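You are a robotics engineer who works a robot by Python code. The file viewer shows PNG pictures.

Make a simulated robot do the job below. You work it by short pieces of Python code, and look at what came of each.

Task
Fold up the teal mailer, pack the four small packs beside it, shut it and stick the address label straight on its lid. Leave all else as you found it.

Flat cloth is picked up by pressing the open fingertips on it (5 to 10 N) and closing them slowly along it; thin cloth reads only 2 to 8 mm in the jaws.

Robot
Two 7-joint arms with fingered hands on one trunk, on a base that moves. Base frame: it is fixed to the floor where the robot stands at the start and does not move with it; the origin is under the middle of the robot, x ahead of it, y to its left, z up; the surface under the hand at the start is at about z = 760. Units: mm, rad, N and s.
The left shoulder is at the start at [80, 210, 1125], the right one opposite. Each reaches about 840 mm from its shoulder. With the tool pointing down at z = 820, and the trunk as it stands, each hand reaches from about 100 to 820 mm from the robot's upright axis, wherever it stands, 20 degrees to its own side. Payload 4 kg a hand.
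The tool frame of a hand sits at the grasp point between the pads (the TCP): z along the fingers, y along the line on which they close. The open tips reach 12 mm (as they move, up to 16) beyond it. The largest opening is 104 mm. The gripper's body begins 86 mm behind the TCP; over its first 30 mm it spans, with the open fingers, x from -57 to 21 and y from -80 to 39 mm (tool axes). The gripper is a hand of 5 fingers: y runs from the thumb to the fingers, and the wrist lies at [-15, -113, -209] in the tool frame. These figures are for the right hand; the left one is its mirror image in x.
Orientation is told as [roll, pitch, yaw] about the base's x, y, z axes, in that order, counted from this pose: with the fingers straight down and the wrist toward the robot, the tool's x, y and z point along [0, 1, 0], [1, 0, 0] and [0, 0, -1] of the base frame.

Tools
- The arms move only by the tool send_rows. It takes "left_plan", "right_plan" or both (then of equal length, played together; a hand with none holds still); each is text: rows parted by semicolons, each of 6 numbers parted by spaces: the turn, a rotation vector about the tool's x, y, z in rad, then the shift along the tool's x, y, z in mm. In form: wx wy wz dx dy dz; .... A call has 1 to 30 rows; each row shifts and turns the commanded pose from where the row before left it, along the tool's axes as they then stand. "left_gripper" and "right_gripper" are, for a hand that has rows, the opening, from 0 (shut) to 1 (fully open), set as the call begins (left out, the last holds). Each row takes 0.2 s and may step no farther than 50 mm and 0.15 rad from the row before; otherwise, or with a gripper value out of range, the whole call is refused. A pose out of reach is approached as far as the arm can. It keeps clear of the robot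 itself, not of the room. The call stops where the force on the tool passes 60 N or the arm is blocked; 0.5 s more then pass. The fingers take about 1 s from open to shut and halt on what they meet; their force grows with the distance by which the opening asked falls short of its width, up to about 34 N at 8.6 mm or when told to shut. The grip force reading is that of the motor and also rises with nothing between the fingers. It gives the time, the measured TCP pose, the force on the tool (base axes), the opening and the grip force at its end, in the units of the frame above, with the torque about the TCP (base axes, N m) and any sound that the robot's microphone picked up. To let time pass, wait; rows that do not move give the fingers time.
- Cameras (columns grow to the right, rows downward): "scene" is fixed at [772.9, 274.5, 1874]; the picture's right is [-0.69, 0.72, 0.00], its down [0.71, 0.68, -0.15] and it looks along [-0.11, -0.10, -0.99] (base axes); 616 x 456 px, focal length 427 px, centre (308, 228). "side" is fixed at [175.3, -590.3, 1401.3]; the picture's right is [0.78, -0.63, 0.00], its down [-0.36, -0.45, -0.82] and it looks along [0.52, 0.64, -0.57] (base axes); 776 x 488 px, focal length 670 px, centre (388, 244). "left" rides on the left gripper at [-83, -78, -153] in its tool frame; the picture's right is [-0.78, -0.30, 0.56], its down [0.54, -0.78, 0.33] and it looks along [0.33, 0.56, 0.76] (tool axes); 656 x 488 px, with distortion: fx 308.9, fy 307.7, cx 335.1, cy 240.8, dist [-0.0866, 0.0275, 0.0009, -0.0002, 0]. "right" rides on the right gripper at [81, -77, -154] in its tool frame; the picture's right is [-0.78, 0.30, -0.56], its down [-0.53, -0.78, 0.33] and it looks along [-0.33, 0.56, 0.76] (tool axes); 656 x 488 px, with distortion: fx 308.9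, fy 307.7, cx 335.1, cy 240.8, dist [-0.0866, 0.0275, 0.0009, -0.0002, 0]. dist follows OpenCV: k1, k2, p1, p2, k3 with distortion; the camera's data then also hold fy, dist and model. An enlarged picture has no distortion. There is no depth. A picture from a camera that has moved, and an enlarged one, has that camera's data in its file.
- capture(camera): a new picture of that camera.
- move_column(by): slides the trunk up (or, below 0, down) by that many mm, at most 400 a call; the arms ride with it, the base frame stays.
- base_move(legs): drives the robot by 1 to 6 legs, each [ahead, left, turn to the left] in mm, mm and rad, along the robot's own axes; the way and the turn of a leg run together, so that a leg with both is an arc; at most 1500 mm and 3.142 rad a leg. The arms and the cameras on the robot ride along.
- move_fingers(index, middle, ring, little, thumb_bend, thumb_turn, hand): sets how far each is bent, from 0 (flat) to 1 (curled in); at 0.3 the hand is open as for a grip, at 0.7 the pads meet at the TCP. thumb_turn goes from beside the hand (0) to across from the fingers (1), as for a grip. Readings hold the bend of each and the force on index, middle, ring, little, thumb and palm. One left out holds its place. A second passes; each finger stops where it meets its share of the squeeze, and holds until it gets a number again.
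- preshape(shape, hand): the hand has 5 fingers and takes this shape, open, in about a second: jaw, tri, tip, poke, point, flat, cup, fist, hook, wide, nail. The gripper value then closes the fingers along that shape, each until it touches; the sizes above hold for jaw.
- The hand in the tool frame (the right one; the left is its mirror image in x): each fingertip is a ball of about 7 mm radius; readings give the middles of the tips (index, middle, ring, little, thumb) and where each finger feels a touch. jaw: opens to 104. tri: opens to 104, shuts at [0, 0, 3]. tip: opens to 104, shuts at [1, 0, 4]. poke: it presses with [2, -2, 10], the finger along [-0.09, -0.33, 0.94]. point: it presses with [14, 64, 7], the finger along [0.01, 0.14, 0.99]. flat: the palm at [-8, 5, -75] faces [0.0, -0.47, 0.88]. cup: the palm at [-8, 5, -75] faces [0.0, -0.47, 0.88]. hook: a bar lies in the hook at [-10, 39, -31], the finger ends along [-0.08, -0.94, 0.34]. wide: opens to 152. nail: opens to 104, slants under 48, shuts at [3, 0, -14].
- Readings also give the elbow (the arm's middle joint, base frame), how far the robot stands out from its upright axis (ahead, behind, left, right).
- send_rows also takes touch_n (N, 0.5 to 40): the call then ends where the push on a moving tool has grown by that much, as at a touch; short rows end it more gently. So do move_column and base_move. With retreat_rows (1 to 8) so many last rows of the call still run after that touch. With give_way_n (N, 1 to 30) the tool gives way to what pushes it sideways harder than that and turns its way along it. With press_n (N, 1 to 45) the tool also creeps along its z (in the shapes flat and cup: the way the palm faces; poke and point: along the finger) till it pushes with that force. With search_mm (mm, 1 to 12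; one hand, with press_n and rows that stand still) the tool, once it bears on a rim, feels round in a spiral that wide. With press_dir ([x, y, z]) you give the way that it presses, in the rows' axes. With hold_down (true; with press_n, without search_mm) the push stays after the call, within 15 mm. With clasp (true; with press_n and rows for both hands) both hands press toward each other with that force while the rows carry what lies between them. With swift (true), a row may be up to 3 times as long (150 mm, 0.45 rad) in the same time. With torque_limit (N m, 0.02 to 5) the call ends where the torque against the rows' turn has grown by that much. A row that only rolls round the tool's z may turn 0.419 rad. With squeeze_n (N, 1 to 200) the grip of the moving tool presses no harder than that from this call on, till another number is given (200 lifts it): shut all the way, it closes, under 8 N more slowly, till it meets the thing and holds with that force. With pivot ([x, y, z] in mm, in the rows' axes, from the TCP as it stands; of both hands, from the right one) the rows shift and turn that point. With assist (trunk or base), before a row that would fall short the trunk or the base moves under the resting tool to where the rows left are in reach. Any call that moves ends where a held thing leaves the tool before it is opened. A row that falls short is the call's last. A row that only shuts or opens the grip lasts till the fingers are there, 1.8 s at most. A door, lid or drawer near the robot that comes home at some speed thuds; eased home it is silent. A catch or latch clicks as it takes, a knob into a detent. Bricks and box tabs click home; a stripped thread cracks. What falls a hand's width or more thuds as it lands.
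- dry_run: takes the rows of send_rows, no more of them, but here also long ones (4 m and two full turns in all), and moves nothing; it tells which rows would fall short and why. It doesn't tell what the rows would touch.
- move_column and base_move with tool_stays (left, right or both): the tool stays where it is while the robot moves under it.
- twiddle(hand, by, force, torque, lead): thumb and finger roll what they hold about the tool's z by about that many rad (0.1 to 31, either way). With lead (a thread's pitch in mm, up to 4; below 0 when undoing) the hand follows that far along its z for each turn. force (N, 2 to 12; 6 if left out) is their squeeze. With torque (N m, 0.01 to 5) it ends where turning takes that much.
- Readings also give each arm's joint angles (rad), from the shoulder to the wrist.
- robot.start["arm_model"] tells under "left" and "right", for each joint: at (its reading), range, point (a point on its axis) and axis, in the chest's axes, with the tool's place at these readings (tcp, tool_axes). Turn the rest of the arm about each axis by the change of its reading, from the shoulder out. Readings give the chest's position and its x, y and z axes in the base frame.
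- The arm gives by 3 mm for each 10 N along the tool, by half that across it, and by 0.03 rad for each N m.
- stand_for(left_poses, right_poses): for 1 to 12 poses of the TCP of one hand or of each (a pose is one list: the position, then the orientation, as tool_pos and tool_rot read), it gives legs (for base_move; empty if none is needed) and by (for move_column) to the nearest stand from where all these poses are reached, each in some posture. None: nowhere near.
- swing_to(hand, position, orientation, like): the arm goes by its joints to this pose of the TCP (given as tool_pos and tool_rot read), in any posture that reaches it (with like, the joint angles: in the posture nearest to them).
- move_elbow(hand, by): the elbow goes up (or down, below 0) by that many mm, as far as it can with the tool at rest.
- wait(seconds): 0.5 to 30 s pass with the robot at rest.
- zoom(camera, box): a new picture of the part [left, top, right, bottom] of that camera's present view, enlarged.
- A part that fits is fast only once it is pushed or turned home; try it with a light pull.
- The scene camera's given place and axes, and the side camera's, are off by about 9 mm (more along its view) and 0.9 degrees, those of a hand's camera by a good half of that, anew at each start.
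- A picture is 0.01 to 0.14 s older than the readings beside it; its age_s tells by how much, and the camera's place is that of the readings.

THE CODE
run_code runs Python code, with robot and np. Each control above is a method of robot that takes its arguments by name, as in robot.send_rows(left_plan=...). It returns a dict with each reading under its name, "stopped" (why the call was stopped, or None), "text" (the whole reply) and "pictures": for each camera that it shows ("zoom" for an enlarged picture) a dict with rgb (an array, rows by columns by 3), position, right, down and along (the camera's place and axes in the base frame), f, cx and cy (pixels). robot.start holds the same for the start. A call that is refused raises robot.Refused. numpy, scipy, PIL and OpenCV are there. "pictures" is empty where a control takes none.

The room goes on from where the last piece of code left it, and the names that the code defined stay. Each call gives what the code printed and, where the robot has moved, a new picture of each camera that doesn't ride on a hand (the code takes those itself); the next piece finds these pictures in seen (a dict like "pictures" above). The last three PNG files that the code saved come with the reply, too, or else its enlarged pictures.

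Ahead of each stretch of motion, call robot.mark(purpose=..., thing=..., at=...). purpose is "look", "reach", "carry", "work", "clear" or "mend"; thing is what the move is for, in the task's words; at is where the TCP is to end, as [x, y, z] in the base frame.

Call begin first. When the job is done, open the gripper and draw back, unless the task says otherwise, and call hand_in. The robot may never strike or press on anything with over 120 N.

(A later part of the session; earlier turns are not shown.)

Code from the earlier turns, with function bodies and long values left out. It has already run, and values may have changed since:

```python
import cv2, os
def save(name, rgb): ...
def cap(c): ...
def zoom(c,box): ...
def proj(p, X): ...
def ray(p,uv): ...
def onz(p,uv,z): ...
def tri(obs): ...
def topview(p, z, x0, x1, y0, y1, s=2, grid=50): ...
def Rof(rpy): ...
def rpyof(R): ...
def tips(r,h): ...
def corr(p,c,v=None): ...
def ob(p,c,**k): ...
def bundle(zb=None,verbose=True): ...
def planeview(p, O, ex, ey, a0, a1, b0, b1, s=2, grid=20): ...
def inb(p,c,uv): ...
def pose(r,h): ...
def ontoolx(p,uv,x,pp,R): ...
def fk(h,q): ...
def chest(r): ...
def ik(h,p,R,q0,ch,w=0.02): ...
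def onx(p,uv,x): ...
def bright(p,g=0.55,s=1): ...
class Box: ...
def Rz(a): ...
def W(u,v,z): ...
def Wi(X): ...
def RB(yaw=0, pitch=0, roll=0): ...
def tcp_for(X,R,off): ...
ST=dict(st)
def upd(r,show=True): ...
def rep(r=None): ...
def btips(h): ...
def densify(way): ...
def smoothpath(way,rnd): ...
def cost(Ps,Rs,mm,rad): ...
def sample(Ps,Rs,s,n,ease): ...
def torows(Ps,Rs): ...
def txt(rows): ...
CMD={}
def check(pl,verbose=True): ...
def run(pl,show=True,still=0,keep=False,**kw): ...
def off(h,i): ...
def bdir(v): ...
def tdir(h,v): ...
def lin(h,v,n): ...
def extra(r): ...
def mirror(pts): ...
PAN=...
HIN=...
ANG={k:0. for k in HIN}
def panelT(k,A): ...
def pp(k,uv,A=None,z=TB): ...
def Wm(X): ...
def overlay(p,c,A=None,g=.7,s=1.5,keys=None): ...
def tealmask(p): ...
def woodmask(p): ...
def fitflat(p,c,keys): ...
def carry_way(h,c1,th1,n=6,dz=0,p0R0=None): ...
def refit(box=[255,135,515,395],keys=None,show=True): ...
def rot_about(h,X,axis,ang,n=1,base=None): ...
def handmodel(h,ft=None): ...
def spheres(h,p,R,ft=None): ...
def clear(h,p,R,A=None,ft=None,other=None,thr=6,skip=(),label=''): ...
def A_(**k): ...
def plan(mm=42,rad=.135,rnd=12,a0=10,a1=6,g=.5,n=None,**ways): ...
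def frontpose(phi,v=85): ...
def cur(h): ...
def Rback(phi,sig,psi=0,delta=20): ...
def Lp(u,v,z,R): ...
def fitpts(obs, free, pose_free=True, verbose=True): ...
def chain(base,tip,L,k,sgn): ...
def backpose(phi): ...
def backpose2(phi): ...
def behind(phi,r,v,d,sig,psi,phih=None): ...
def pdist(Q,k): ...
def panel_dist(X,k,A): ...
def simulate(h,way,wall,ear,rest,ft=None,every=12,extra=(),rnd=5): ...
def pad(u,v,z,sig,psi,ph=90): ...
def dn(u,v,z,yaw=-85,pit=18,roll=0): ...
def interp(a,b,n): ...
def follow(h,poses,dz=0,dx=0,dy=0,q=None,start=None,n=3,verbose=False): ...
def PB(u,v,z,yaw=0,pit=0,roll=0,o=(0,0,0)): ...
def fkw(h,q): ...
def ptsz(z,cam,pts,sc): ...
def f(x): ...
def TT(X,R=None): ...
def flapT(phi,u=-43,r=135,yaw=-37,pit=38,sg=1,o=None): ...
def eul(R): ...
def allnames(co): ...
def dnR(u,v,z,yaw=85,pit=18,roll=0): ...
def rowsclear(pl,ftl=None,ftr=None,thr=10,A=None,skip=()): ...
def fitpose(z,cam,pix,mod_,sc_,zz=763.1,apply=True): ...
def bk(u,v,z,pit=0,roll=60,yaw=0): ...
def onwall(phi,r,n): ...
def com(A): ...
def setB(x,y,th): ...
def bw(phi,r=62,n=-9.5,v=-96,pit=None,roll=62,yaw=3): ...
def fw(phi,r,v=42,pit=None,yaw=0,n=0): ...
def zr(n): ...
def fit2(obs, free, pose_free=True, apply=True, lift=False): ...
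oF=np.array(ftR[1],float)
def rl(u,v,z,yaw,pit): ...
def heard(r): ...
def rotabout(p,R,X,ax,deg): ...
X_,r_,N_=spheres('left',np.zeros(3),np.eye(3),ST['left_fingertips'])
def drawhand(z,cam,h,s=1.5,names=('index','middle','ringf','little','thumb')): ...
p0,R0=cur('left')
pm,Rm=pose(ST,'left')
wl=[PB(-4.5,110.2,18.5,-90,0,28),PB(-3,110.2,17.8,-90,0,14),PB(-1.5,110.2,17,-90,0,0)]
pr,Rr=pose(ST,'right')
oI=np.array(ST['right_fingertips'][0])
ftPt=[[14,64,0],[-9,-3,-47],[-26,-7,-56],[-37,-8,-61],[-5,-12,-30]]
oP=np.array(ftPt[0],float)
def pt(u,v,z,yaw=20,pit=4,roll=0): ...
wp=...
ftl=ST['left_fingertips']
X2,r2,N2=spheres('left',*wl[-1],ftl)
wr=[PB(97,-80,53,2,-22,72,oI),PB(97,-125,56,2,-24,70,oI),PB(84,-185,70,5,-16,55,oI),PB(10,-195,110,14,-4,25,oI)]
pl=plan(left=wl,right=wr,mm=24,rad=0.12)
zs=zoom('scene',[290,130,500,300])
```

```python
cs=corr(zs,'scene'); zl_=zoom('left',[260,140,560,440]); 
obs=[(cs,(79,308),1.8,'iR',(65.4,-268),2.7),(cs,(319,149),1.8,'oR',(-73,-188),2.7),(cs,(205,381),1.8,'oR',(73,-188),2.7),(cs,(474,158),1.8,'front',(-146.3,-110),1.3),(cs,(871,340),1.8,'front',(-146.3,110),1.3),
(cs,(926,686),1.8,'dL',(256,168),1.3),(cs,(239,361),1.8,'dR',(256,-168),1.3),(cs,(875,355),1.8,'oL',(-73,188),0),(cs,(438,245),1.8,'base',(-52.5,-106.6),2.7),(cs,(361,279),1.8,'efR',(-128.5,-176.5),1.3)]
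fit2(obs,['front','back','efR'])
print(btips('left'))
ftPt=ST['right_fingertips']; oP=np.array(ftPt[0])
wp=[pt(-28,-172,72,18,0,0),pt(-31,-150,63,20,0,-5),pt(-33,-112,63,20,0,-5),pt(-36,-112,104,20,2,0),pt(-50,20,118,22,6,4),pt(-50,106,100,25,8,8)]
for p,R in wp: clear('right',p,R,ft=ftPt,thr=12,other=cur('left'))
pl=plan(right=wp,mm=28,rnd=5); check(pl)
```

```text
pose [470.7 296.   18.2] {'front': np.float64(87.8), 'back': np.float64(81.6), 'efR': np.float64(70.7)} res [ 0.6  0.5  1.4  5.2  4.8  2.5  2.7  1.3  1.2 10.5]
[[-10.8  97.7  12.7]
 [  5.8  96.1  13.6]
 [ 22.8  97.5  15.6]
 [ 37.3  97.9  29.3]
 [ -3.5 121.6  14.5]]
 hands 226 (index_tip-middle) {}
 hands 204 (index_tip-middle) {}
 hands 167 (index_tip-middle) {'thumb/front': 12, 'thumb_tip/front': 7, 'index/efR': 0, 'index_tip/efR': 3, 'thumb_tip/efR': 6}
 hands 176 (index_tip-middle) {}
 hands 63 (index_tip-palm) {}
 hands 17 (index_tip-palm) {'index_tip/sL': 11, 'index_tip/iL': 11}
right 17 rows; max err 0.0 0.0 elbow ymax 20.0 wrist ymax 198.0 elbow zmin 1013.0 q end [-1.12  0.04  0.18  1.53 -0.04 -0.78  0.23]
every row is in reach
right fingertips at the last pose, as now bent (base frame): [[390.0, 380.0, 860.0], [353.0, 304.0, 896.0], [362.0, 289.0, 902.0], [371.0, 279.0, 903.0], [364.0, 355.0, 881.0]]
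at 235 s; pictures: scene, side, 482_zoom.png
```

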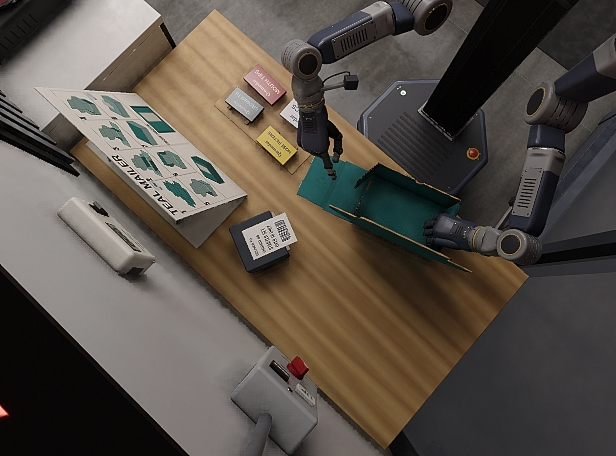

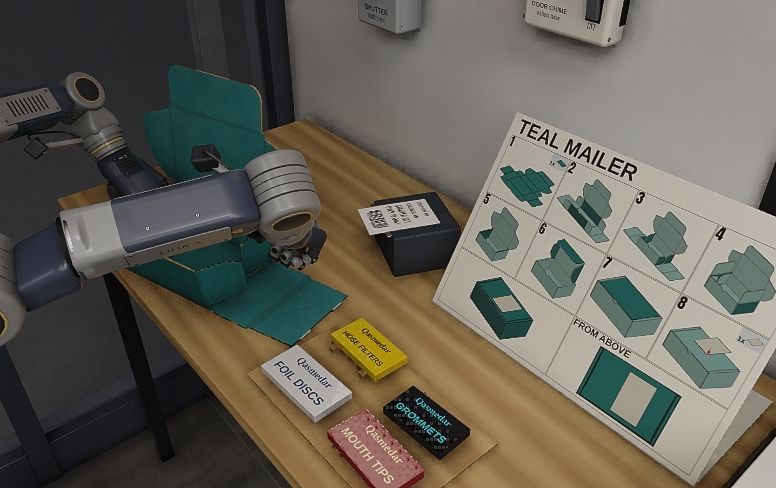

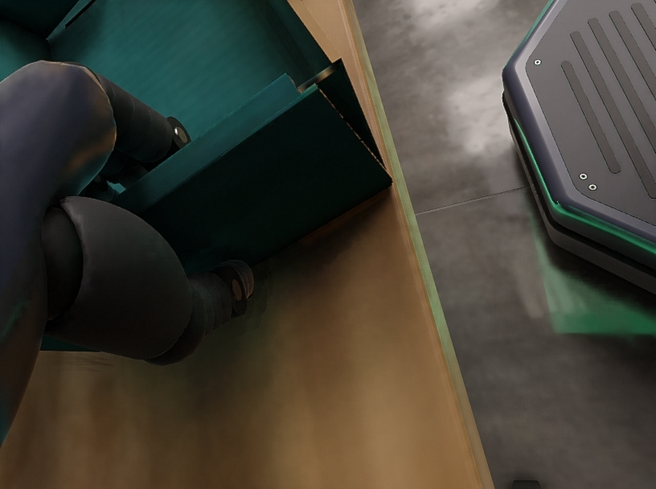

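```python
fit2(obs[:-1],['front','back']); ANG['efR']=65
wp=[pt(-28,-172,72,18,0,0),pt(-29,-150,63,20,0,-5),pt(-31,-111,63,20,0,-5),pt(-34,-113,104,20,2,0),pt(-52,20,118,22,6,4),pt(-52,106,100,25,8,8)]
robot.mark(purpose='mend',thing='front-right ear of the teal mailer',at=list(wp[2][0].round()))
run(plan(right=wp[:3],mm=24,rnd=8,a1=8),show=False)
robot.mark(purpose='work',thing='press the top of the left side wall of the teal mailer so that its tabs lock',at=list(wp[-1][0].round()))
run(plan(right=wp[3:],mm=34,rnd=12))
print(btips('right')[0],ST['right_fingertips'][0])
ANG['efR']=86
zl_=zoom('left',[260,100,560,400]); save('c.png',overlay(zl_,'left',g=0.5,s=1.5,keys=['sL','oL','front']))
zr_=cap('right'); save('b.png',overlay(zr_,'right',g=0.6,s=1.5,keys=['sL','oL','front']))
```

```text
pose [471.4 296.6  17.9] {'front': np.float64(83.3), 'back': np.float64(81.8)} res [0.3 0.9 1.  0.5 0.5 1.5 1.8 1.1 1. ]
t 238.9 stopped: None
  * left_touch [[-6.0, 7.9, 4.4], [10.7, 6.6, 4.0], [28.3, 7.5, 0.9], None, [0.9, -6.7, 1.8]]
  * right joints allow a turn about the tool's z of [2.967, -3.142]
  left tcp [432.1 398.7 776.5] box [ -6.  109.3  16. ] rpy [ -0.3   0.1 -72.7] F(box) [-0.9 -1.2  5.3] w 13.4 ff [5.5, 2.9, 2.5, 0.2, 10.6, 0.1] 
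      q [-0.03  0.19  0.54  1.25  0.54 -1.55 -1.81] elbow [149.2, 368.3, 1016.2]
  right tcp [352.8 327.5 847.1] box [-103.3   65.9   86.6] rpy [ 8.  -8.1 42.7] F(box) [ 0.3  0.2 -0.8] w 0.0 ff [0.0, 0.0, 0.0, 0.0, 0.0, 0.0] 
      q [-1.16  0.04  0.21  1.54 -0.06 -0.78  0.26] elbow [101.6, -43.8, 1009.6]
[-51.6 104.   97.2] [13.0, 63.8, 0.2]
at 239 s; pictures: scene, side, c.png, b.png
```

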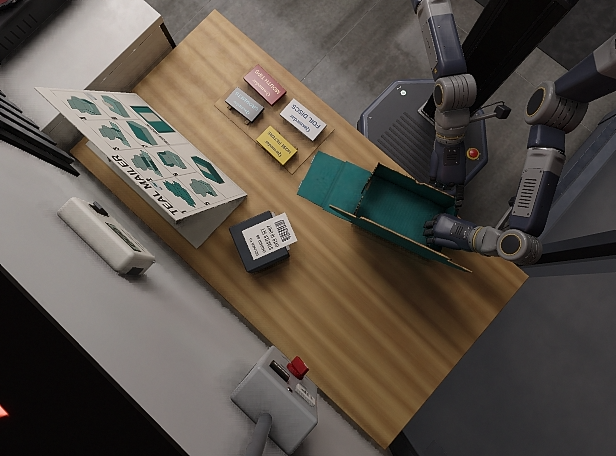

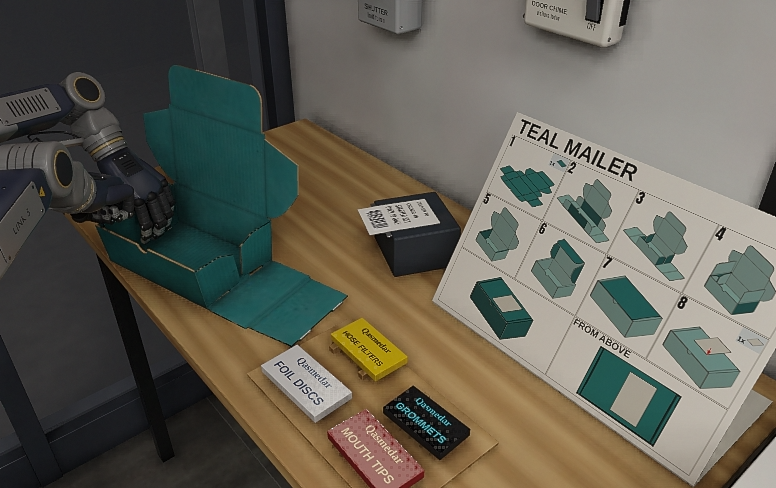

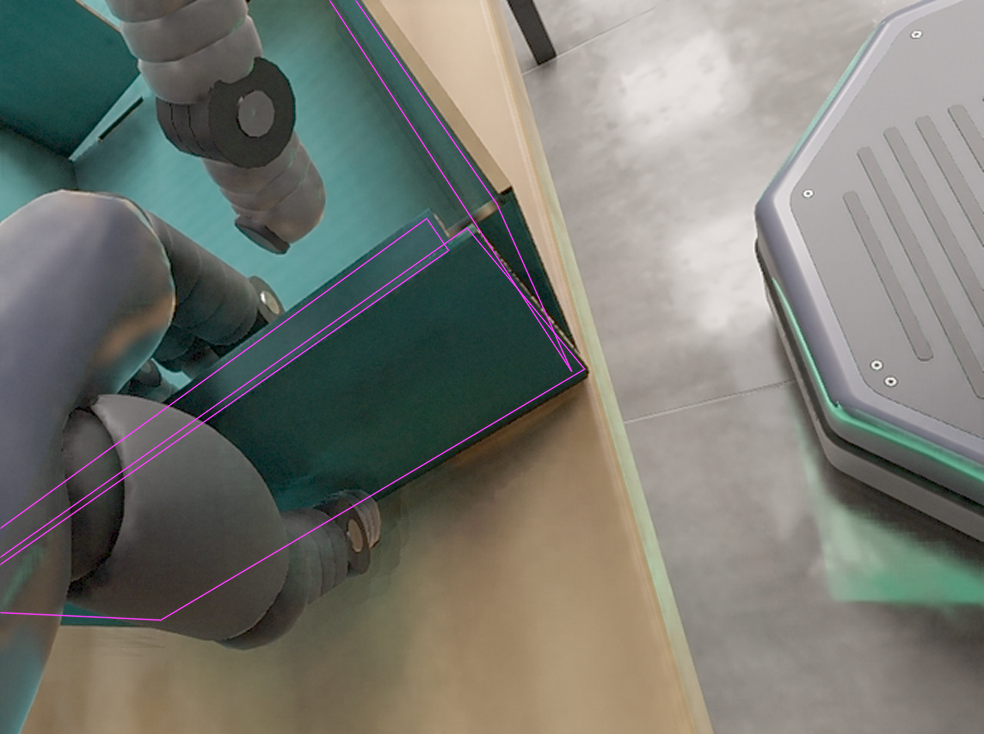

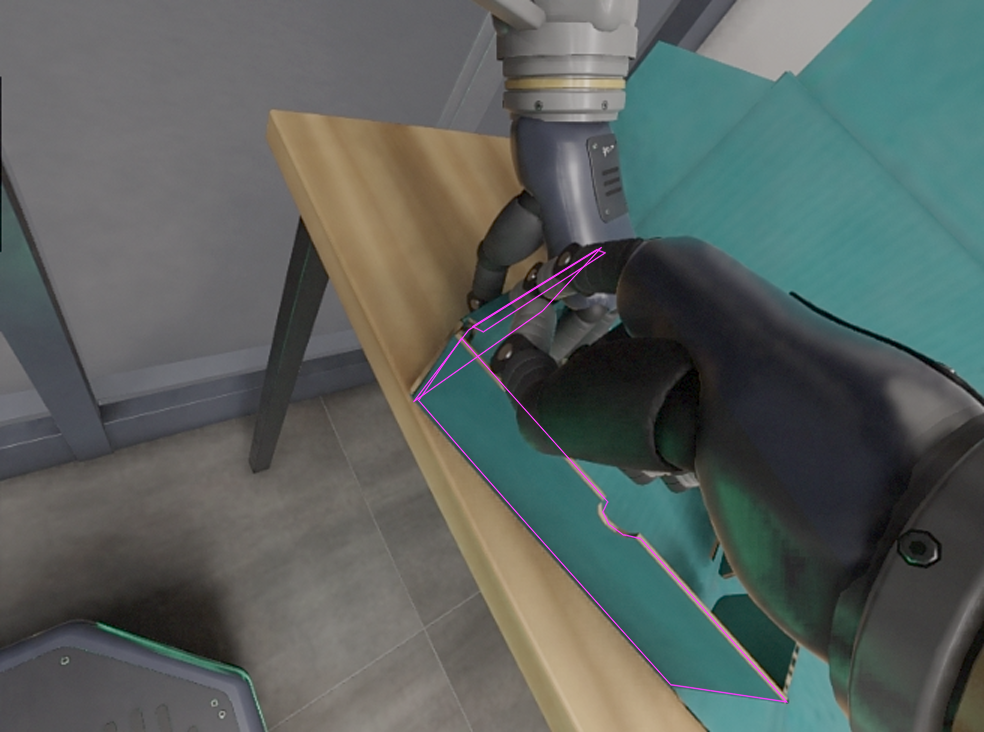

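```python
R_=cur('right')[1]; dn_=[float(x) for x in R_.T@np.array([0,0,-1.])]
d=R_.T@bdir([0,2.2,-6.5])
rows='; '.join(['0 0 0 %.2f %.2f %.2f'%tuple(d/2)]*2+[zr(12)])
r=robot.send_rows(right_plan=rows,press_n=22,press_dir=dn_); CMD.clear(); upd(r); heard(r)
print(btips('right')[0],ST['right_fingertips'][0]); print(btips('left'))
save('c.png',bright(zoom('left',[340,130,480,240]),g=0.5,s=1.5))
save('a.png',bright(zoom('side',[80,170,240,290]),g=0.6,s=1.4))
```

```text
t 242.2 stopped: None
  * left_mean force [1.21, 2.55, 4.23]
  * left_touch [[-6.5, 6.3, 3.6], [10.8, 6.5, 4.1], [28.0, 5.1, 0.5], None, [0.9, -8.6, 2.4]]
  * right_mean force [-5.06, -3.54, 17.44]
  * right_touch [[15.3, 71.0, 3.6], None, None, None, None]
  * right joints allow a turn about the tool's z of [1.222, -3.142]
  left tcp [431.6 400.5 777.5] box [ -5.9 111.1  17. ] rpy [ -0.2   0.1 -72.5] F(box) [2.6 1.5 4.2] w 12.7 ff [6.0, 1.6, 1.6, 0.0, 10.6, 0.0] 
      q [-0.02  0.19  0.54  1.24  0.53 -1.55 -1.81] elbow [149.2, 369.7, 1013.9]
  right tcp [352.9 334.6 824.4] box [-101.1   72.6   63.9] rpy [  8.8 -12.7  43.3] F(box) [-5.9 -0.6 23.4] w 0.0 ff [24.4, 0.0, 0.0, 0.0, 0.1, 0.0] 
      q [-1.16  0.02  0.2   1.44 -0.06 -0.58  0.27] elbow [98.5, -51.3, 1011.5]
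[-49.6 112.   82.8] [14.1, 66.0, -2.3]
[[-11.7 100.2  14.2]
 [  4.7  99.3  14.1]
 [ 21.6  99.4  16.5]
 [ 37.1  99.   29.4]
 [ -4.2 123.8  14.6]]
at 242 s; pictures: scene, side, c.png, a.png
```

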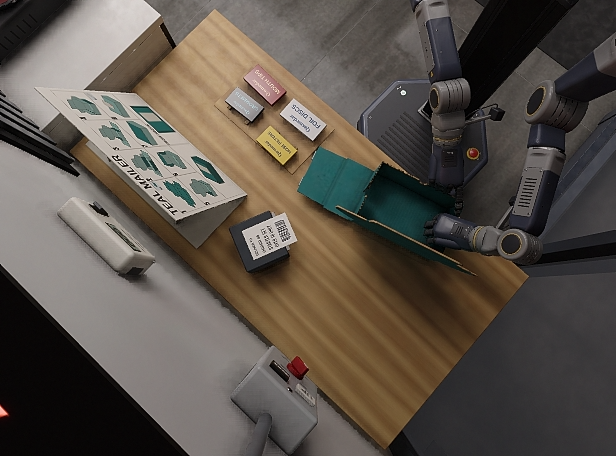

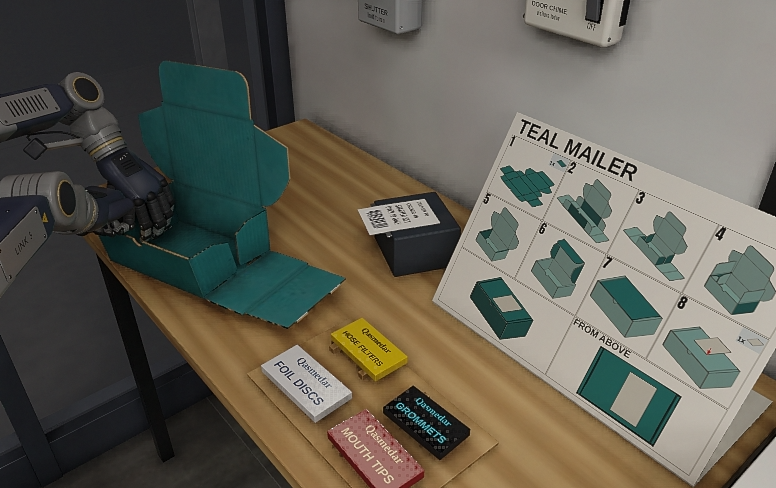

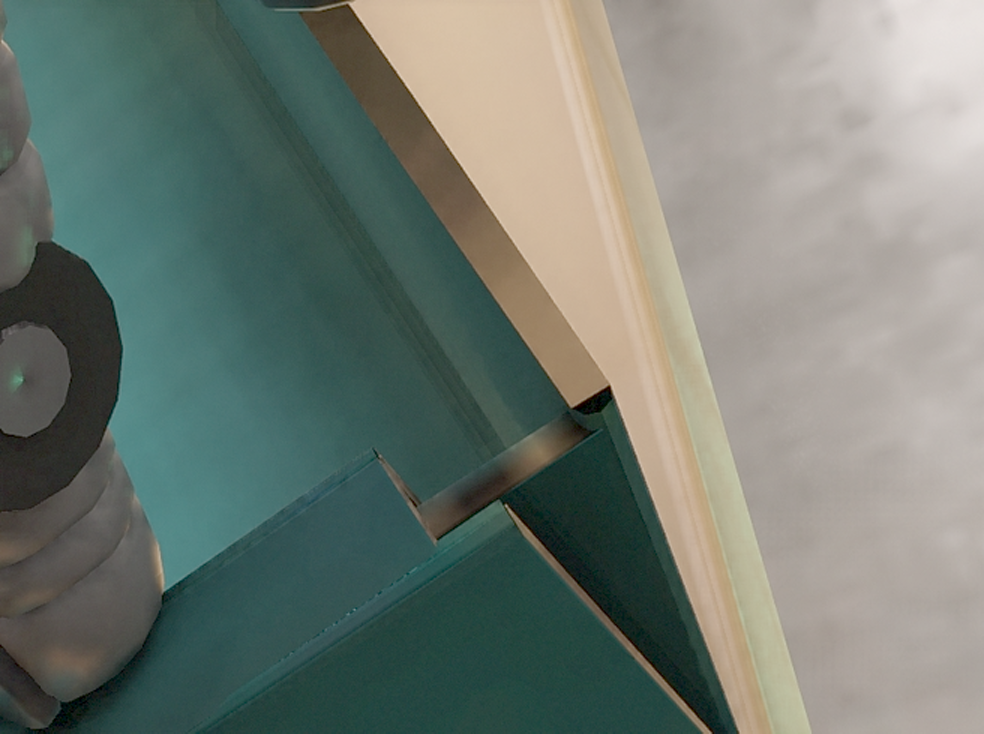

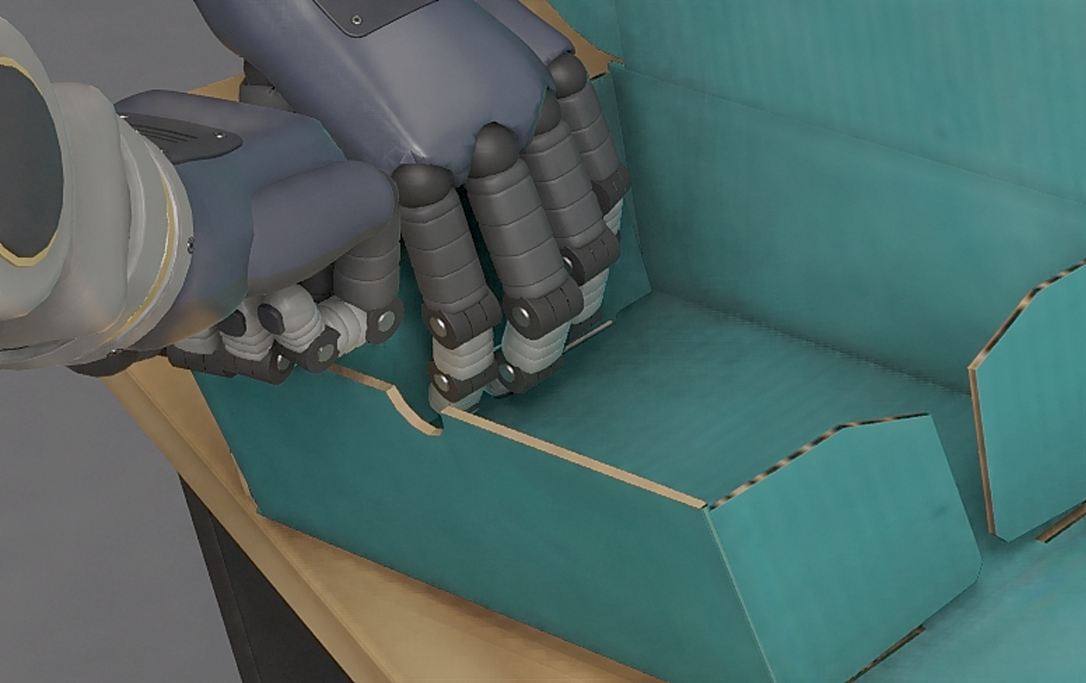

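```python
pl_=cap('left'); pr_=cap('right'); ps_=cap('side'); pc_=cap('scene')
save('a.png',bright(pl_,.7,1.5)); save('b.png',bright(pr_,.7,1.5)); save('c.png',bright(ps_,.8,1.5))
```

```text
at 242 s; pictures: a.png, b.png, c.png
```

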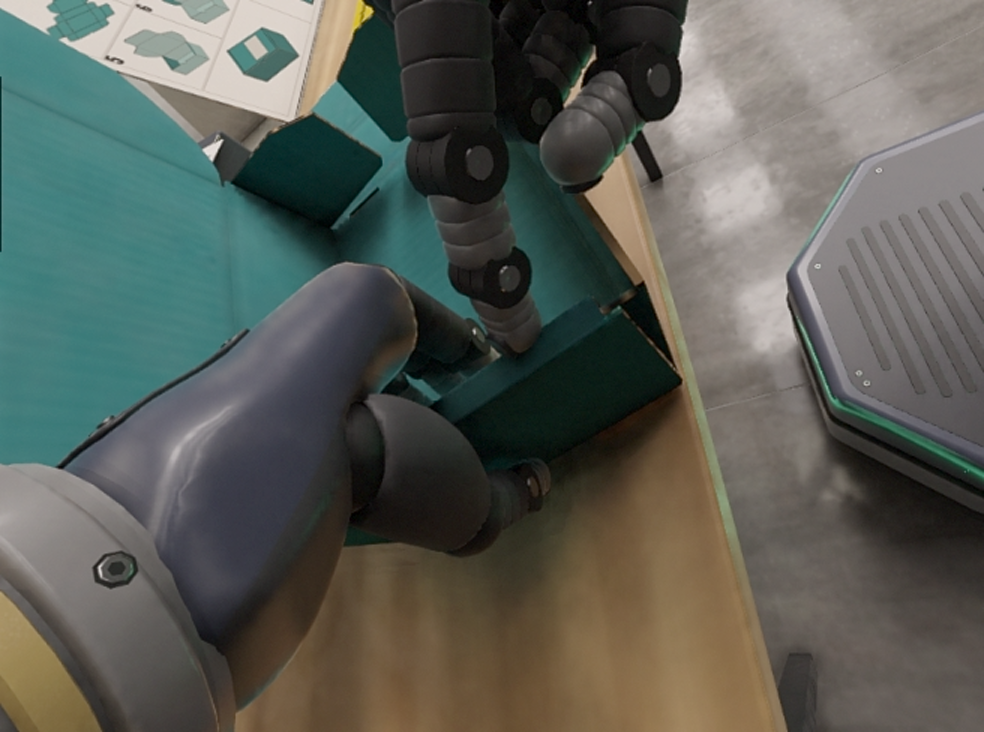

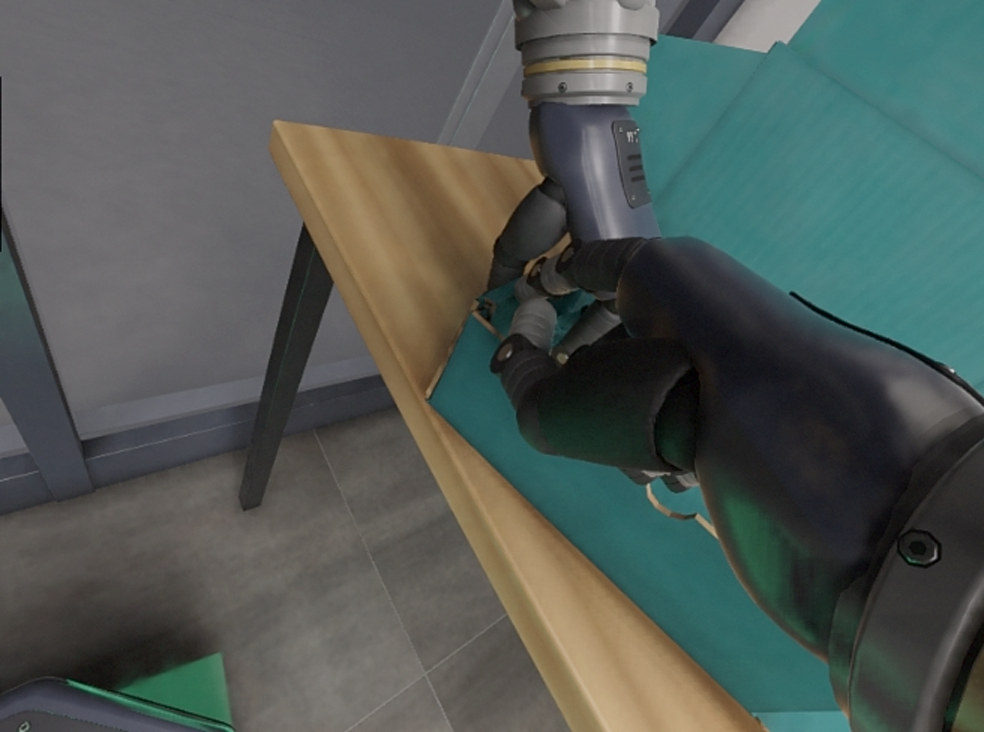

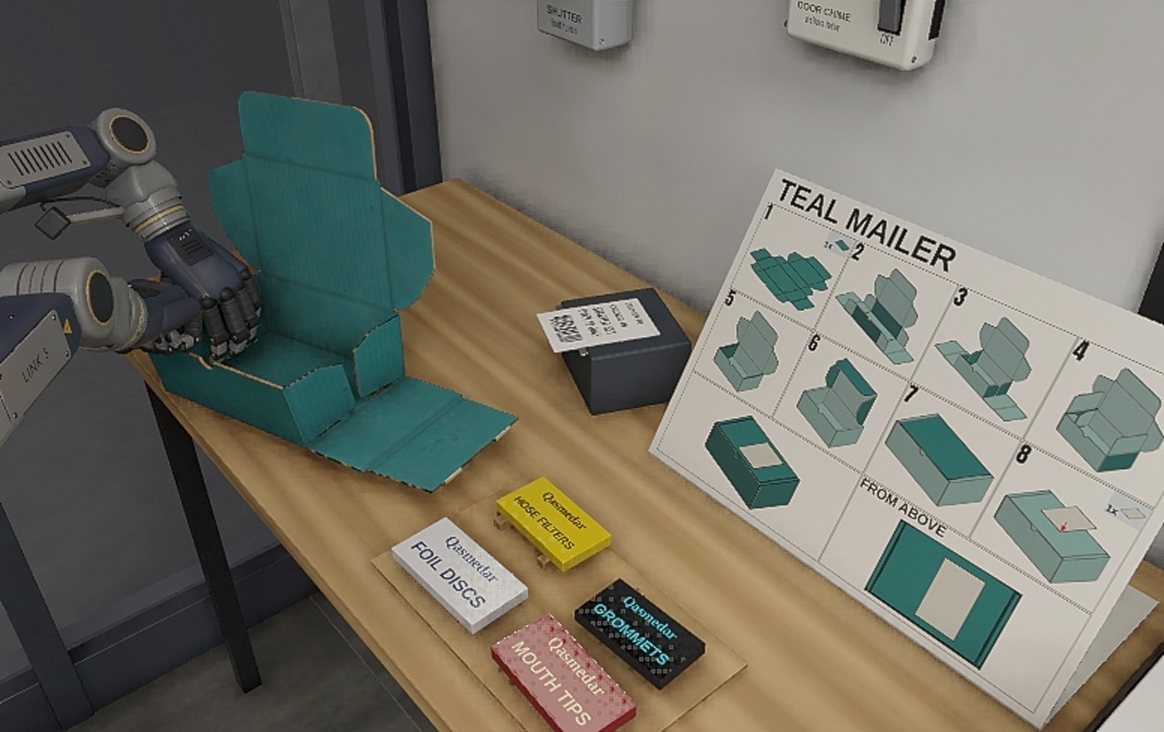

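```python
z1=zoom('left',[270,160,470,310]); save('a.png',bright(z1,.55,1.5))
z2=zoom('side',[80,150,360,340]); save('b.png',bright(z2,.7,1.4))
z3=zoom('right',[270,150,430,290]); save('c.png',bright(z3,.55,1.5))
print(btips('left'),btips('right')); print(oP,oF)
print(PAN); print(HIN)
```

```text
[[-11.7 100.2  14.2]
 [  4.7  99.3  14.1]
 [ 21.6  99.4  16.5]
 [ 37.1  99.   29.4]
 [ -4.2 123.8  14.6]] [[ -49.6  112.    82.8]
 [-111.9   48.3  117.2]
 [-107.4   31.7  119. ]
 [-101.4   21.1  120.9]
 [ -85.2   94.3   99.6]]
[14.6 65.8 -1.3] [11.3 29.5  3.3]
{'base': [(-71.5, -112.5), (71.5, -112.5), (71.5, 112.5), (-71.5, 112.5)], 'front': [(-71.5, -110), (-146.3, -110), (-146.3, -11), (-138, -7), (-135, 0), (-138, 7), (-146.3, 11), (-146.3, 110), (-71.5, 110)], 'back': [(71.5, -110), (146, -110), (146, 110), (71.5, 110)], 'lid': [(146, -102.5), (286, -102.5), (286, 102.5), (146, 102.5)], 'tuck': [(286, -97), (338, -97), (351, -92), (356, -79), (356, 79), (351, 92), (338, 97), (286, 97)], 'efL': [(-74.5, 110), (-74.5, 173), (-77, 176.5), (-128.5, 176.5), (-142, 154), (-144, 110)], 'ebL': [(74.5, 110), (74.5, 173), (77, 176.5), (128.5, 176.5), (142, 154), (144, 110)], 'dL': [(148, 102.5), (156, 123), (167, 139), (186, 155), (208.5, 168), (256, 168), (280, 102.5)], 'oL': [(-73, 112.5), (-73, 188), (73, 188), (73, 112.5)], 'sL': [(-68.5, 188), (-68.5, 194.5), (68.5, 194.5), (68.5, 188)], 'iL': [(-68.5, 194.5), (-65.4, 268), (-51, 268), (-50, 271), (-26, 271), (-25, 268), (25, 268), (26, 271), (50, 271), (51, 268), (65.4, 268), (68.5, 194.5)], 'efR': [(-74.5, -110), (-74.5, -173), (-77, -176.5), (-128.5, -176.5), (-142, -154), (-144, -110)], 'ebR': [(74.5, -110), (74.5, -173), (77, -176.5), (128.5, -176.5), (142, -154), (144, -110)], 'dR': [(148, -102.5), (156, -123), (167, -139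), (186, -155), (208.5, -168), (256, -168), (280, -102.5)], 'oR': [(-73, -112.5), (-73, -188), (73, -188), (73, -112.5)], 'sR': [(-68.5, -188), (-68.5, -194.5), (68.5, -194.5), (68.5, -188)], 'iR': [(-68.5, -194.5), (-65.4, -268), (-51, -268), (-50, -271), (-26, -271), (-25, -268), (25, -268), (26, -271), (50, -271), (51, -268), (65.4, -268), (68.5, -194.5)]}
{'front': ('base', (-71.5, 0), (0, 1, 0)), 'back': ('base', (71.5, 0), (0, -1, 0)), 'lid': ('back', (146, 0), (0, -1, 0)), 'tuck': ('lid', (286, 0), (0, -1, 0)), 'efL': ('front', (0, 110), (1, 0, 0)), 'ebL': ('back', (0, 110), (1, 0, 0)), 'dL': ('lid', (0, 102.5), (1, 0, 0)), 'oL': ('base', (0, 112.5), (1, 0, 0)), 'sL': ('oL', (0, 188), (1, 0, 0)), 'iL': ('sL', (0, 194.5), (1, 0, 0)), 'efR': ('front', (0, -110), (-1, 0, 0)), 'ebR': ('back', (0, -110), (-1, 0, 0)), 'dR': ('lid', (0, -102.5), (-1, 0, 0)), 'oR': ('base', (0, -112.5), (-1, 0, 0)), 'sR': ('oR', (0, -188), (-1, 0, 0)), 'iR': ('sR', (0, -194.5), (-1, 0, 0))}
at 242 s; pictures: a.png, b.png, c.png
```

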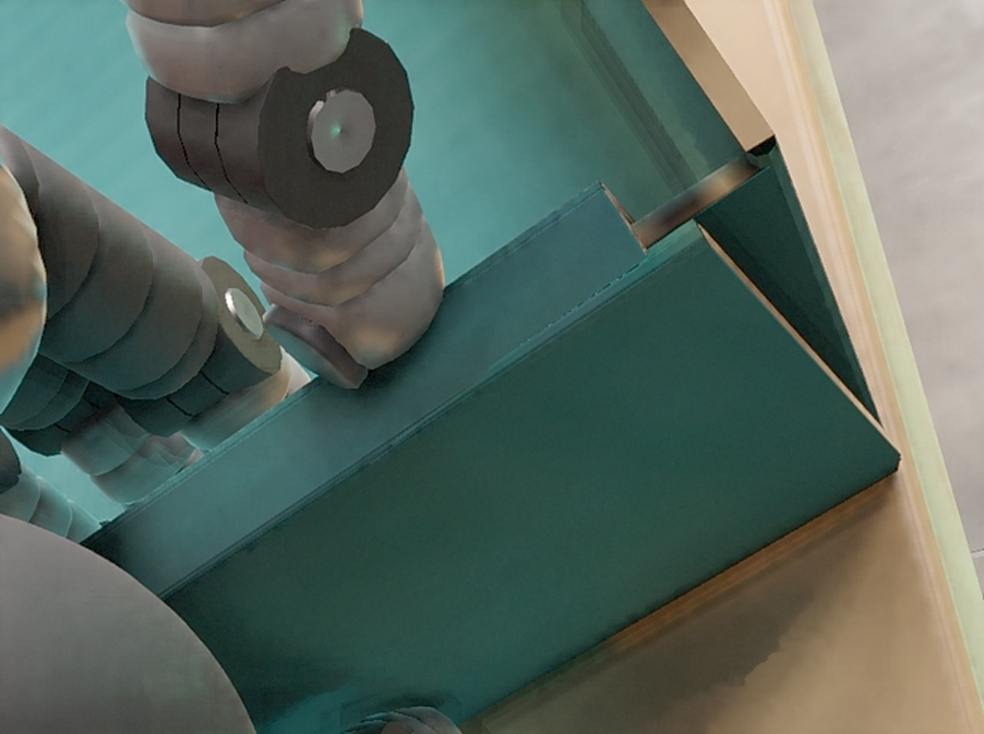

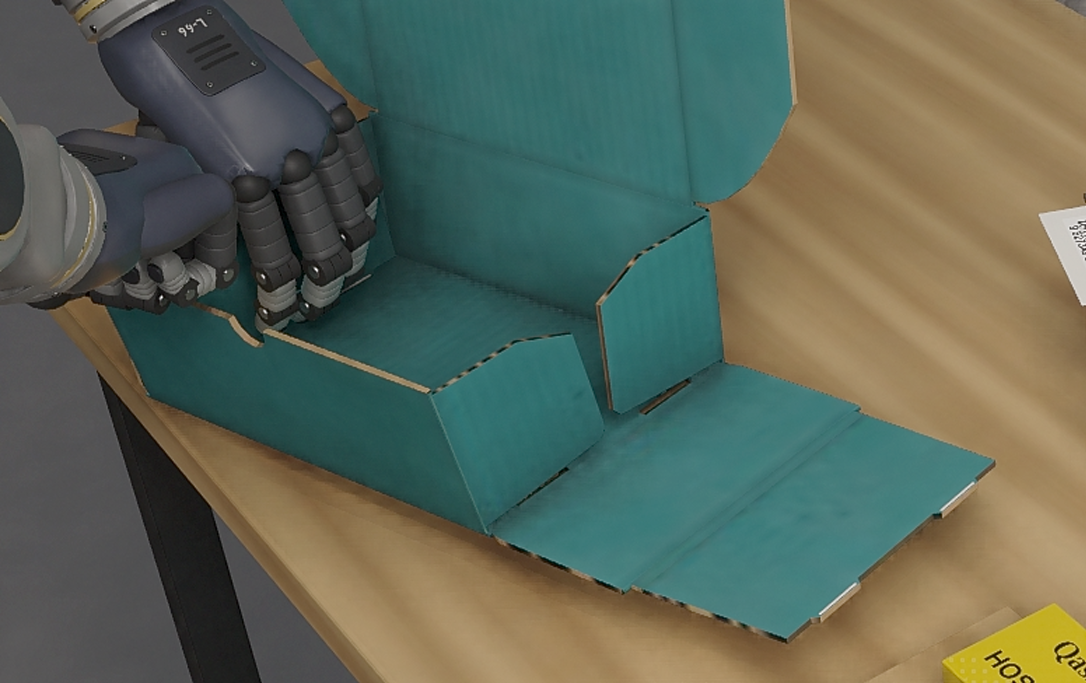

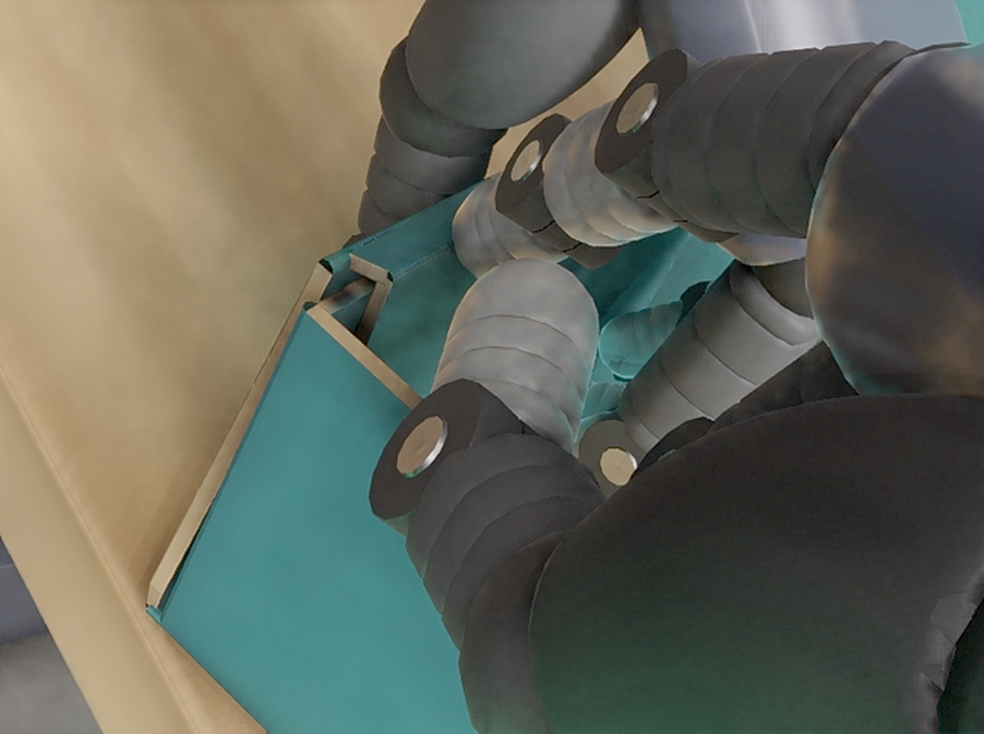

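```python
cl=corr(z1,'left'); cr=corr(z3,'right')
def un(p,s): return ((p[0]+.5)/s-.5,(p[1]+.5)/s-.5)
prs={'spine inner':((601,183),(390,272)),'spine outer':((648,250),(350,255)),'outer top':((697,222),(321,262)),'outer bottom':((899,458),(148,603)),'front top':((775,140),(307,308))}
def tri2(c1,p1,c2,p2):
    o1=np.array(c1['position']);o2=np.array(c2['position'])
    d1=np.array(ray(c1,*p1)) if True else None
    return d1
try:
    print(tri2(cl,un(prs['outer top'][0],1.5),cr,None))
except Exception as e: print(e)
```

```text
ray() takes 2 positional arguments but 3 were given
at 242 s; pictures: none, as the robot has not moved
```

```python
for k,(a,b) in prs.items():
    X,e=tri([(cl,np.array(un(a,1.5))),(cr,np.array(un(b,1.5)))]); print(k,Wi(X).round(1),e)
# fingertip ball in both
for c_,nm in ((cl,'l'),(cr,'r')):
    print(nm,(proj(c_,tips(ST,'right')[0])+.5)*1.5-.5, Wi(c_['position']).round())
im=overlay(z1,'left',s=1.5,g=.55); save('a.png',im)
im=overlay(z3,'right',s=1.5,g=.55); save('b.png',im)
im=overlay(z2,'side',s=1.4,g=.7); save('c.png',im)
```

```text
spine inner [-69.8 115.2  82.5] [array([-4.3, -1.4]), array([-2.7,  0.2])]
spine outer [-69.9 120.8  79.8] [array([-4.6, -1.5]), array([-2.8,  0.1])]
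outer top [-74.3 121.6  79.7] [array([-0.1, -0. ]), array([-0.1,  0. ])]
outer bottom [-73.2 115.    5.4] [array([-3.3, -1.1]), array([-2.4, -0.2])]
front top [-81.6 117.9  78.3] [array([-6.2, -1.9]), array([-3.8,  0. ])]
l [368.63 298.41] [-82. 183. 174.]
r [486.78 242.02] [-226.   70.  203.]
at 242 s; pictures: a.png, b.png, c.png
```

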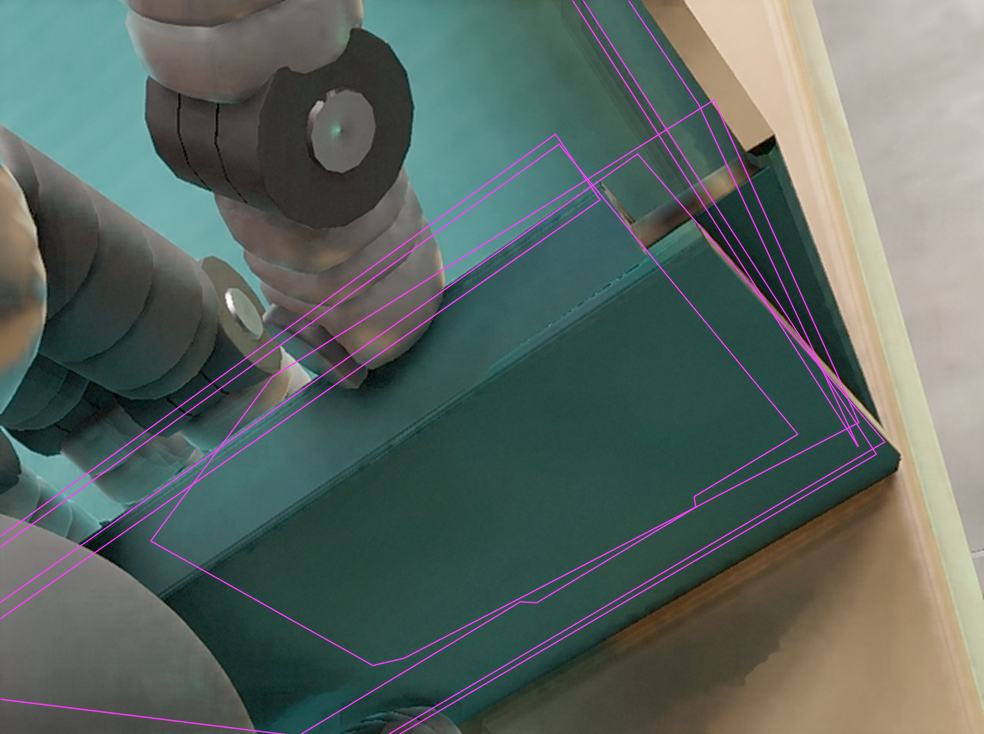

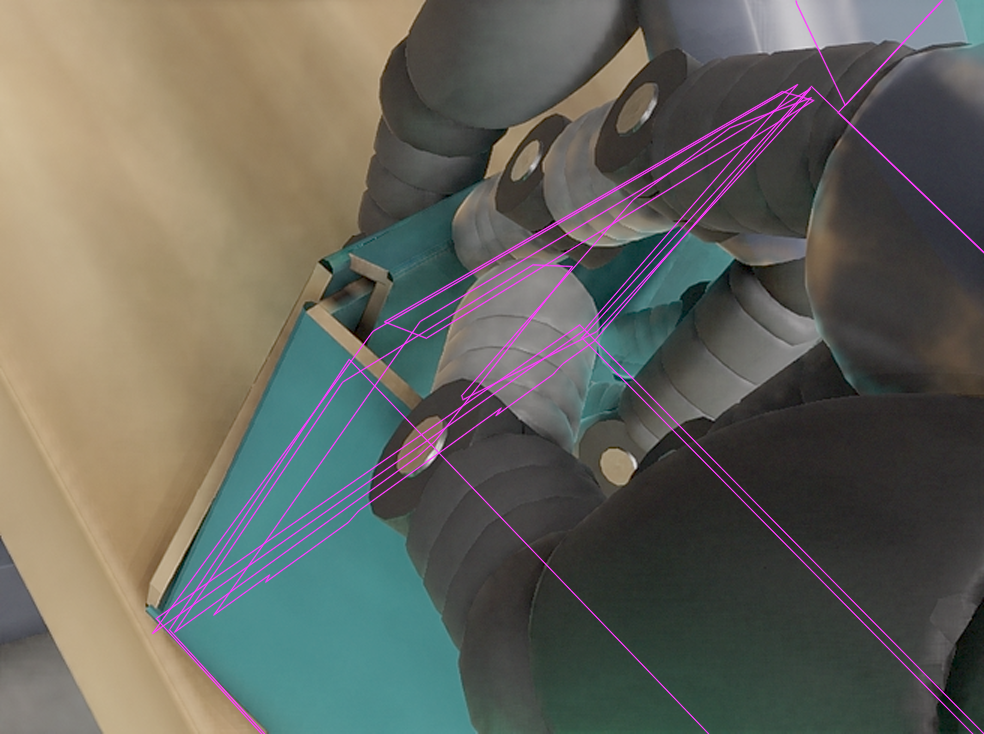

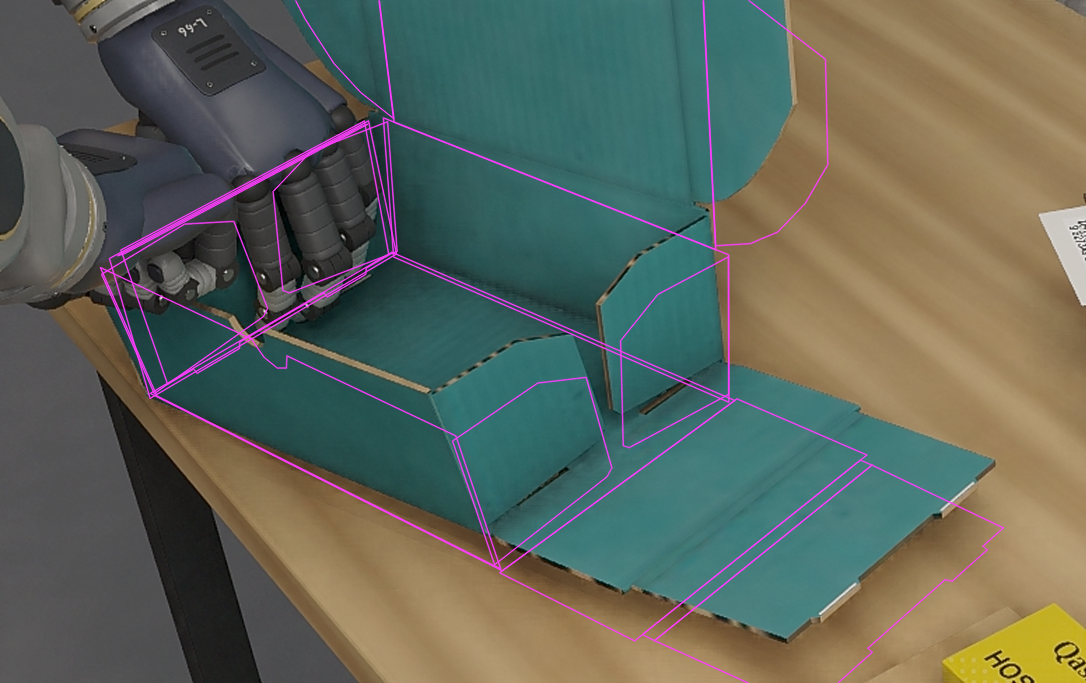

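```python
z4=zoom('side',[140,205,200,255]); save('a.png',bright(z4,.6,1.5))
z5=zoom('right',[305,190,355,235]); save('b.png',bright(z5,.5,1.5))
z6=zoom('scene',[230,120,470,300]); save('c.png',bright(z6,.7,1.6))
```

```text
at 242 s; pictures: a.png, b.png, c.png
```

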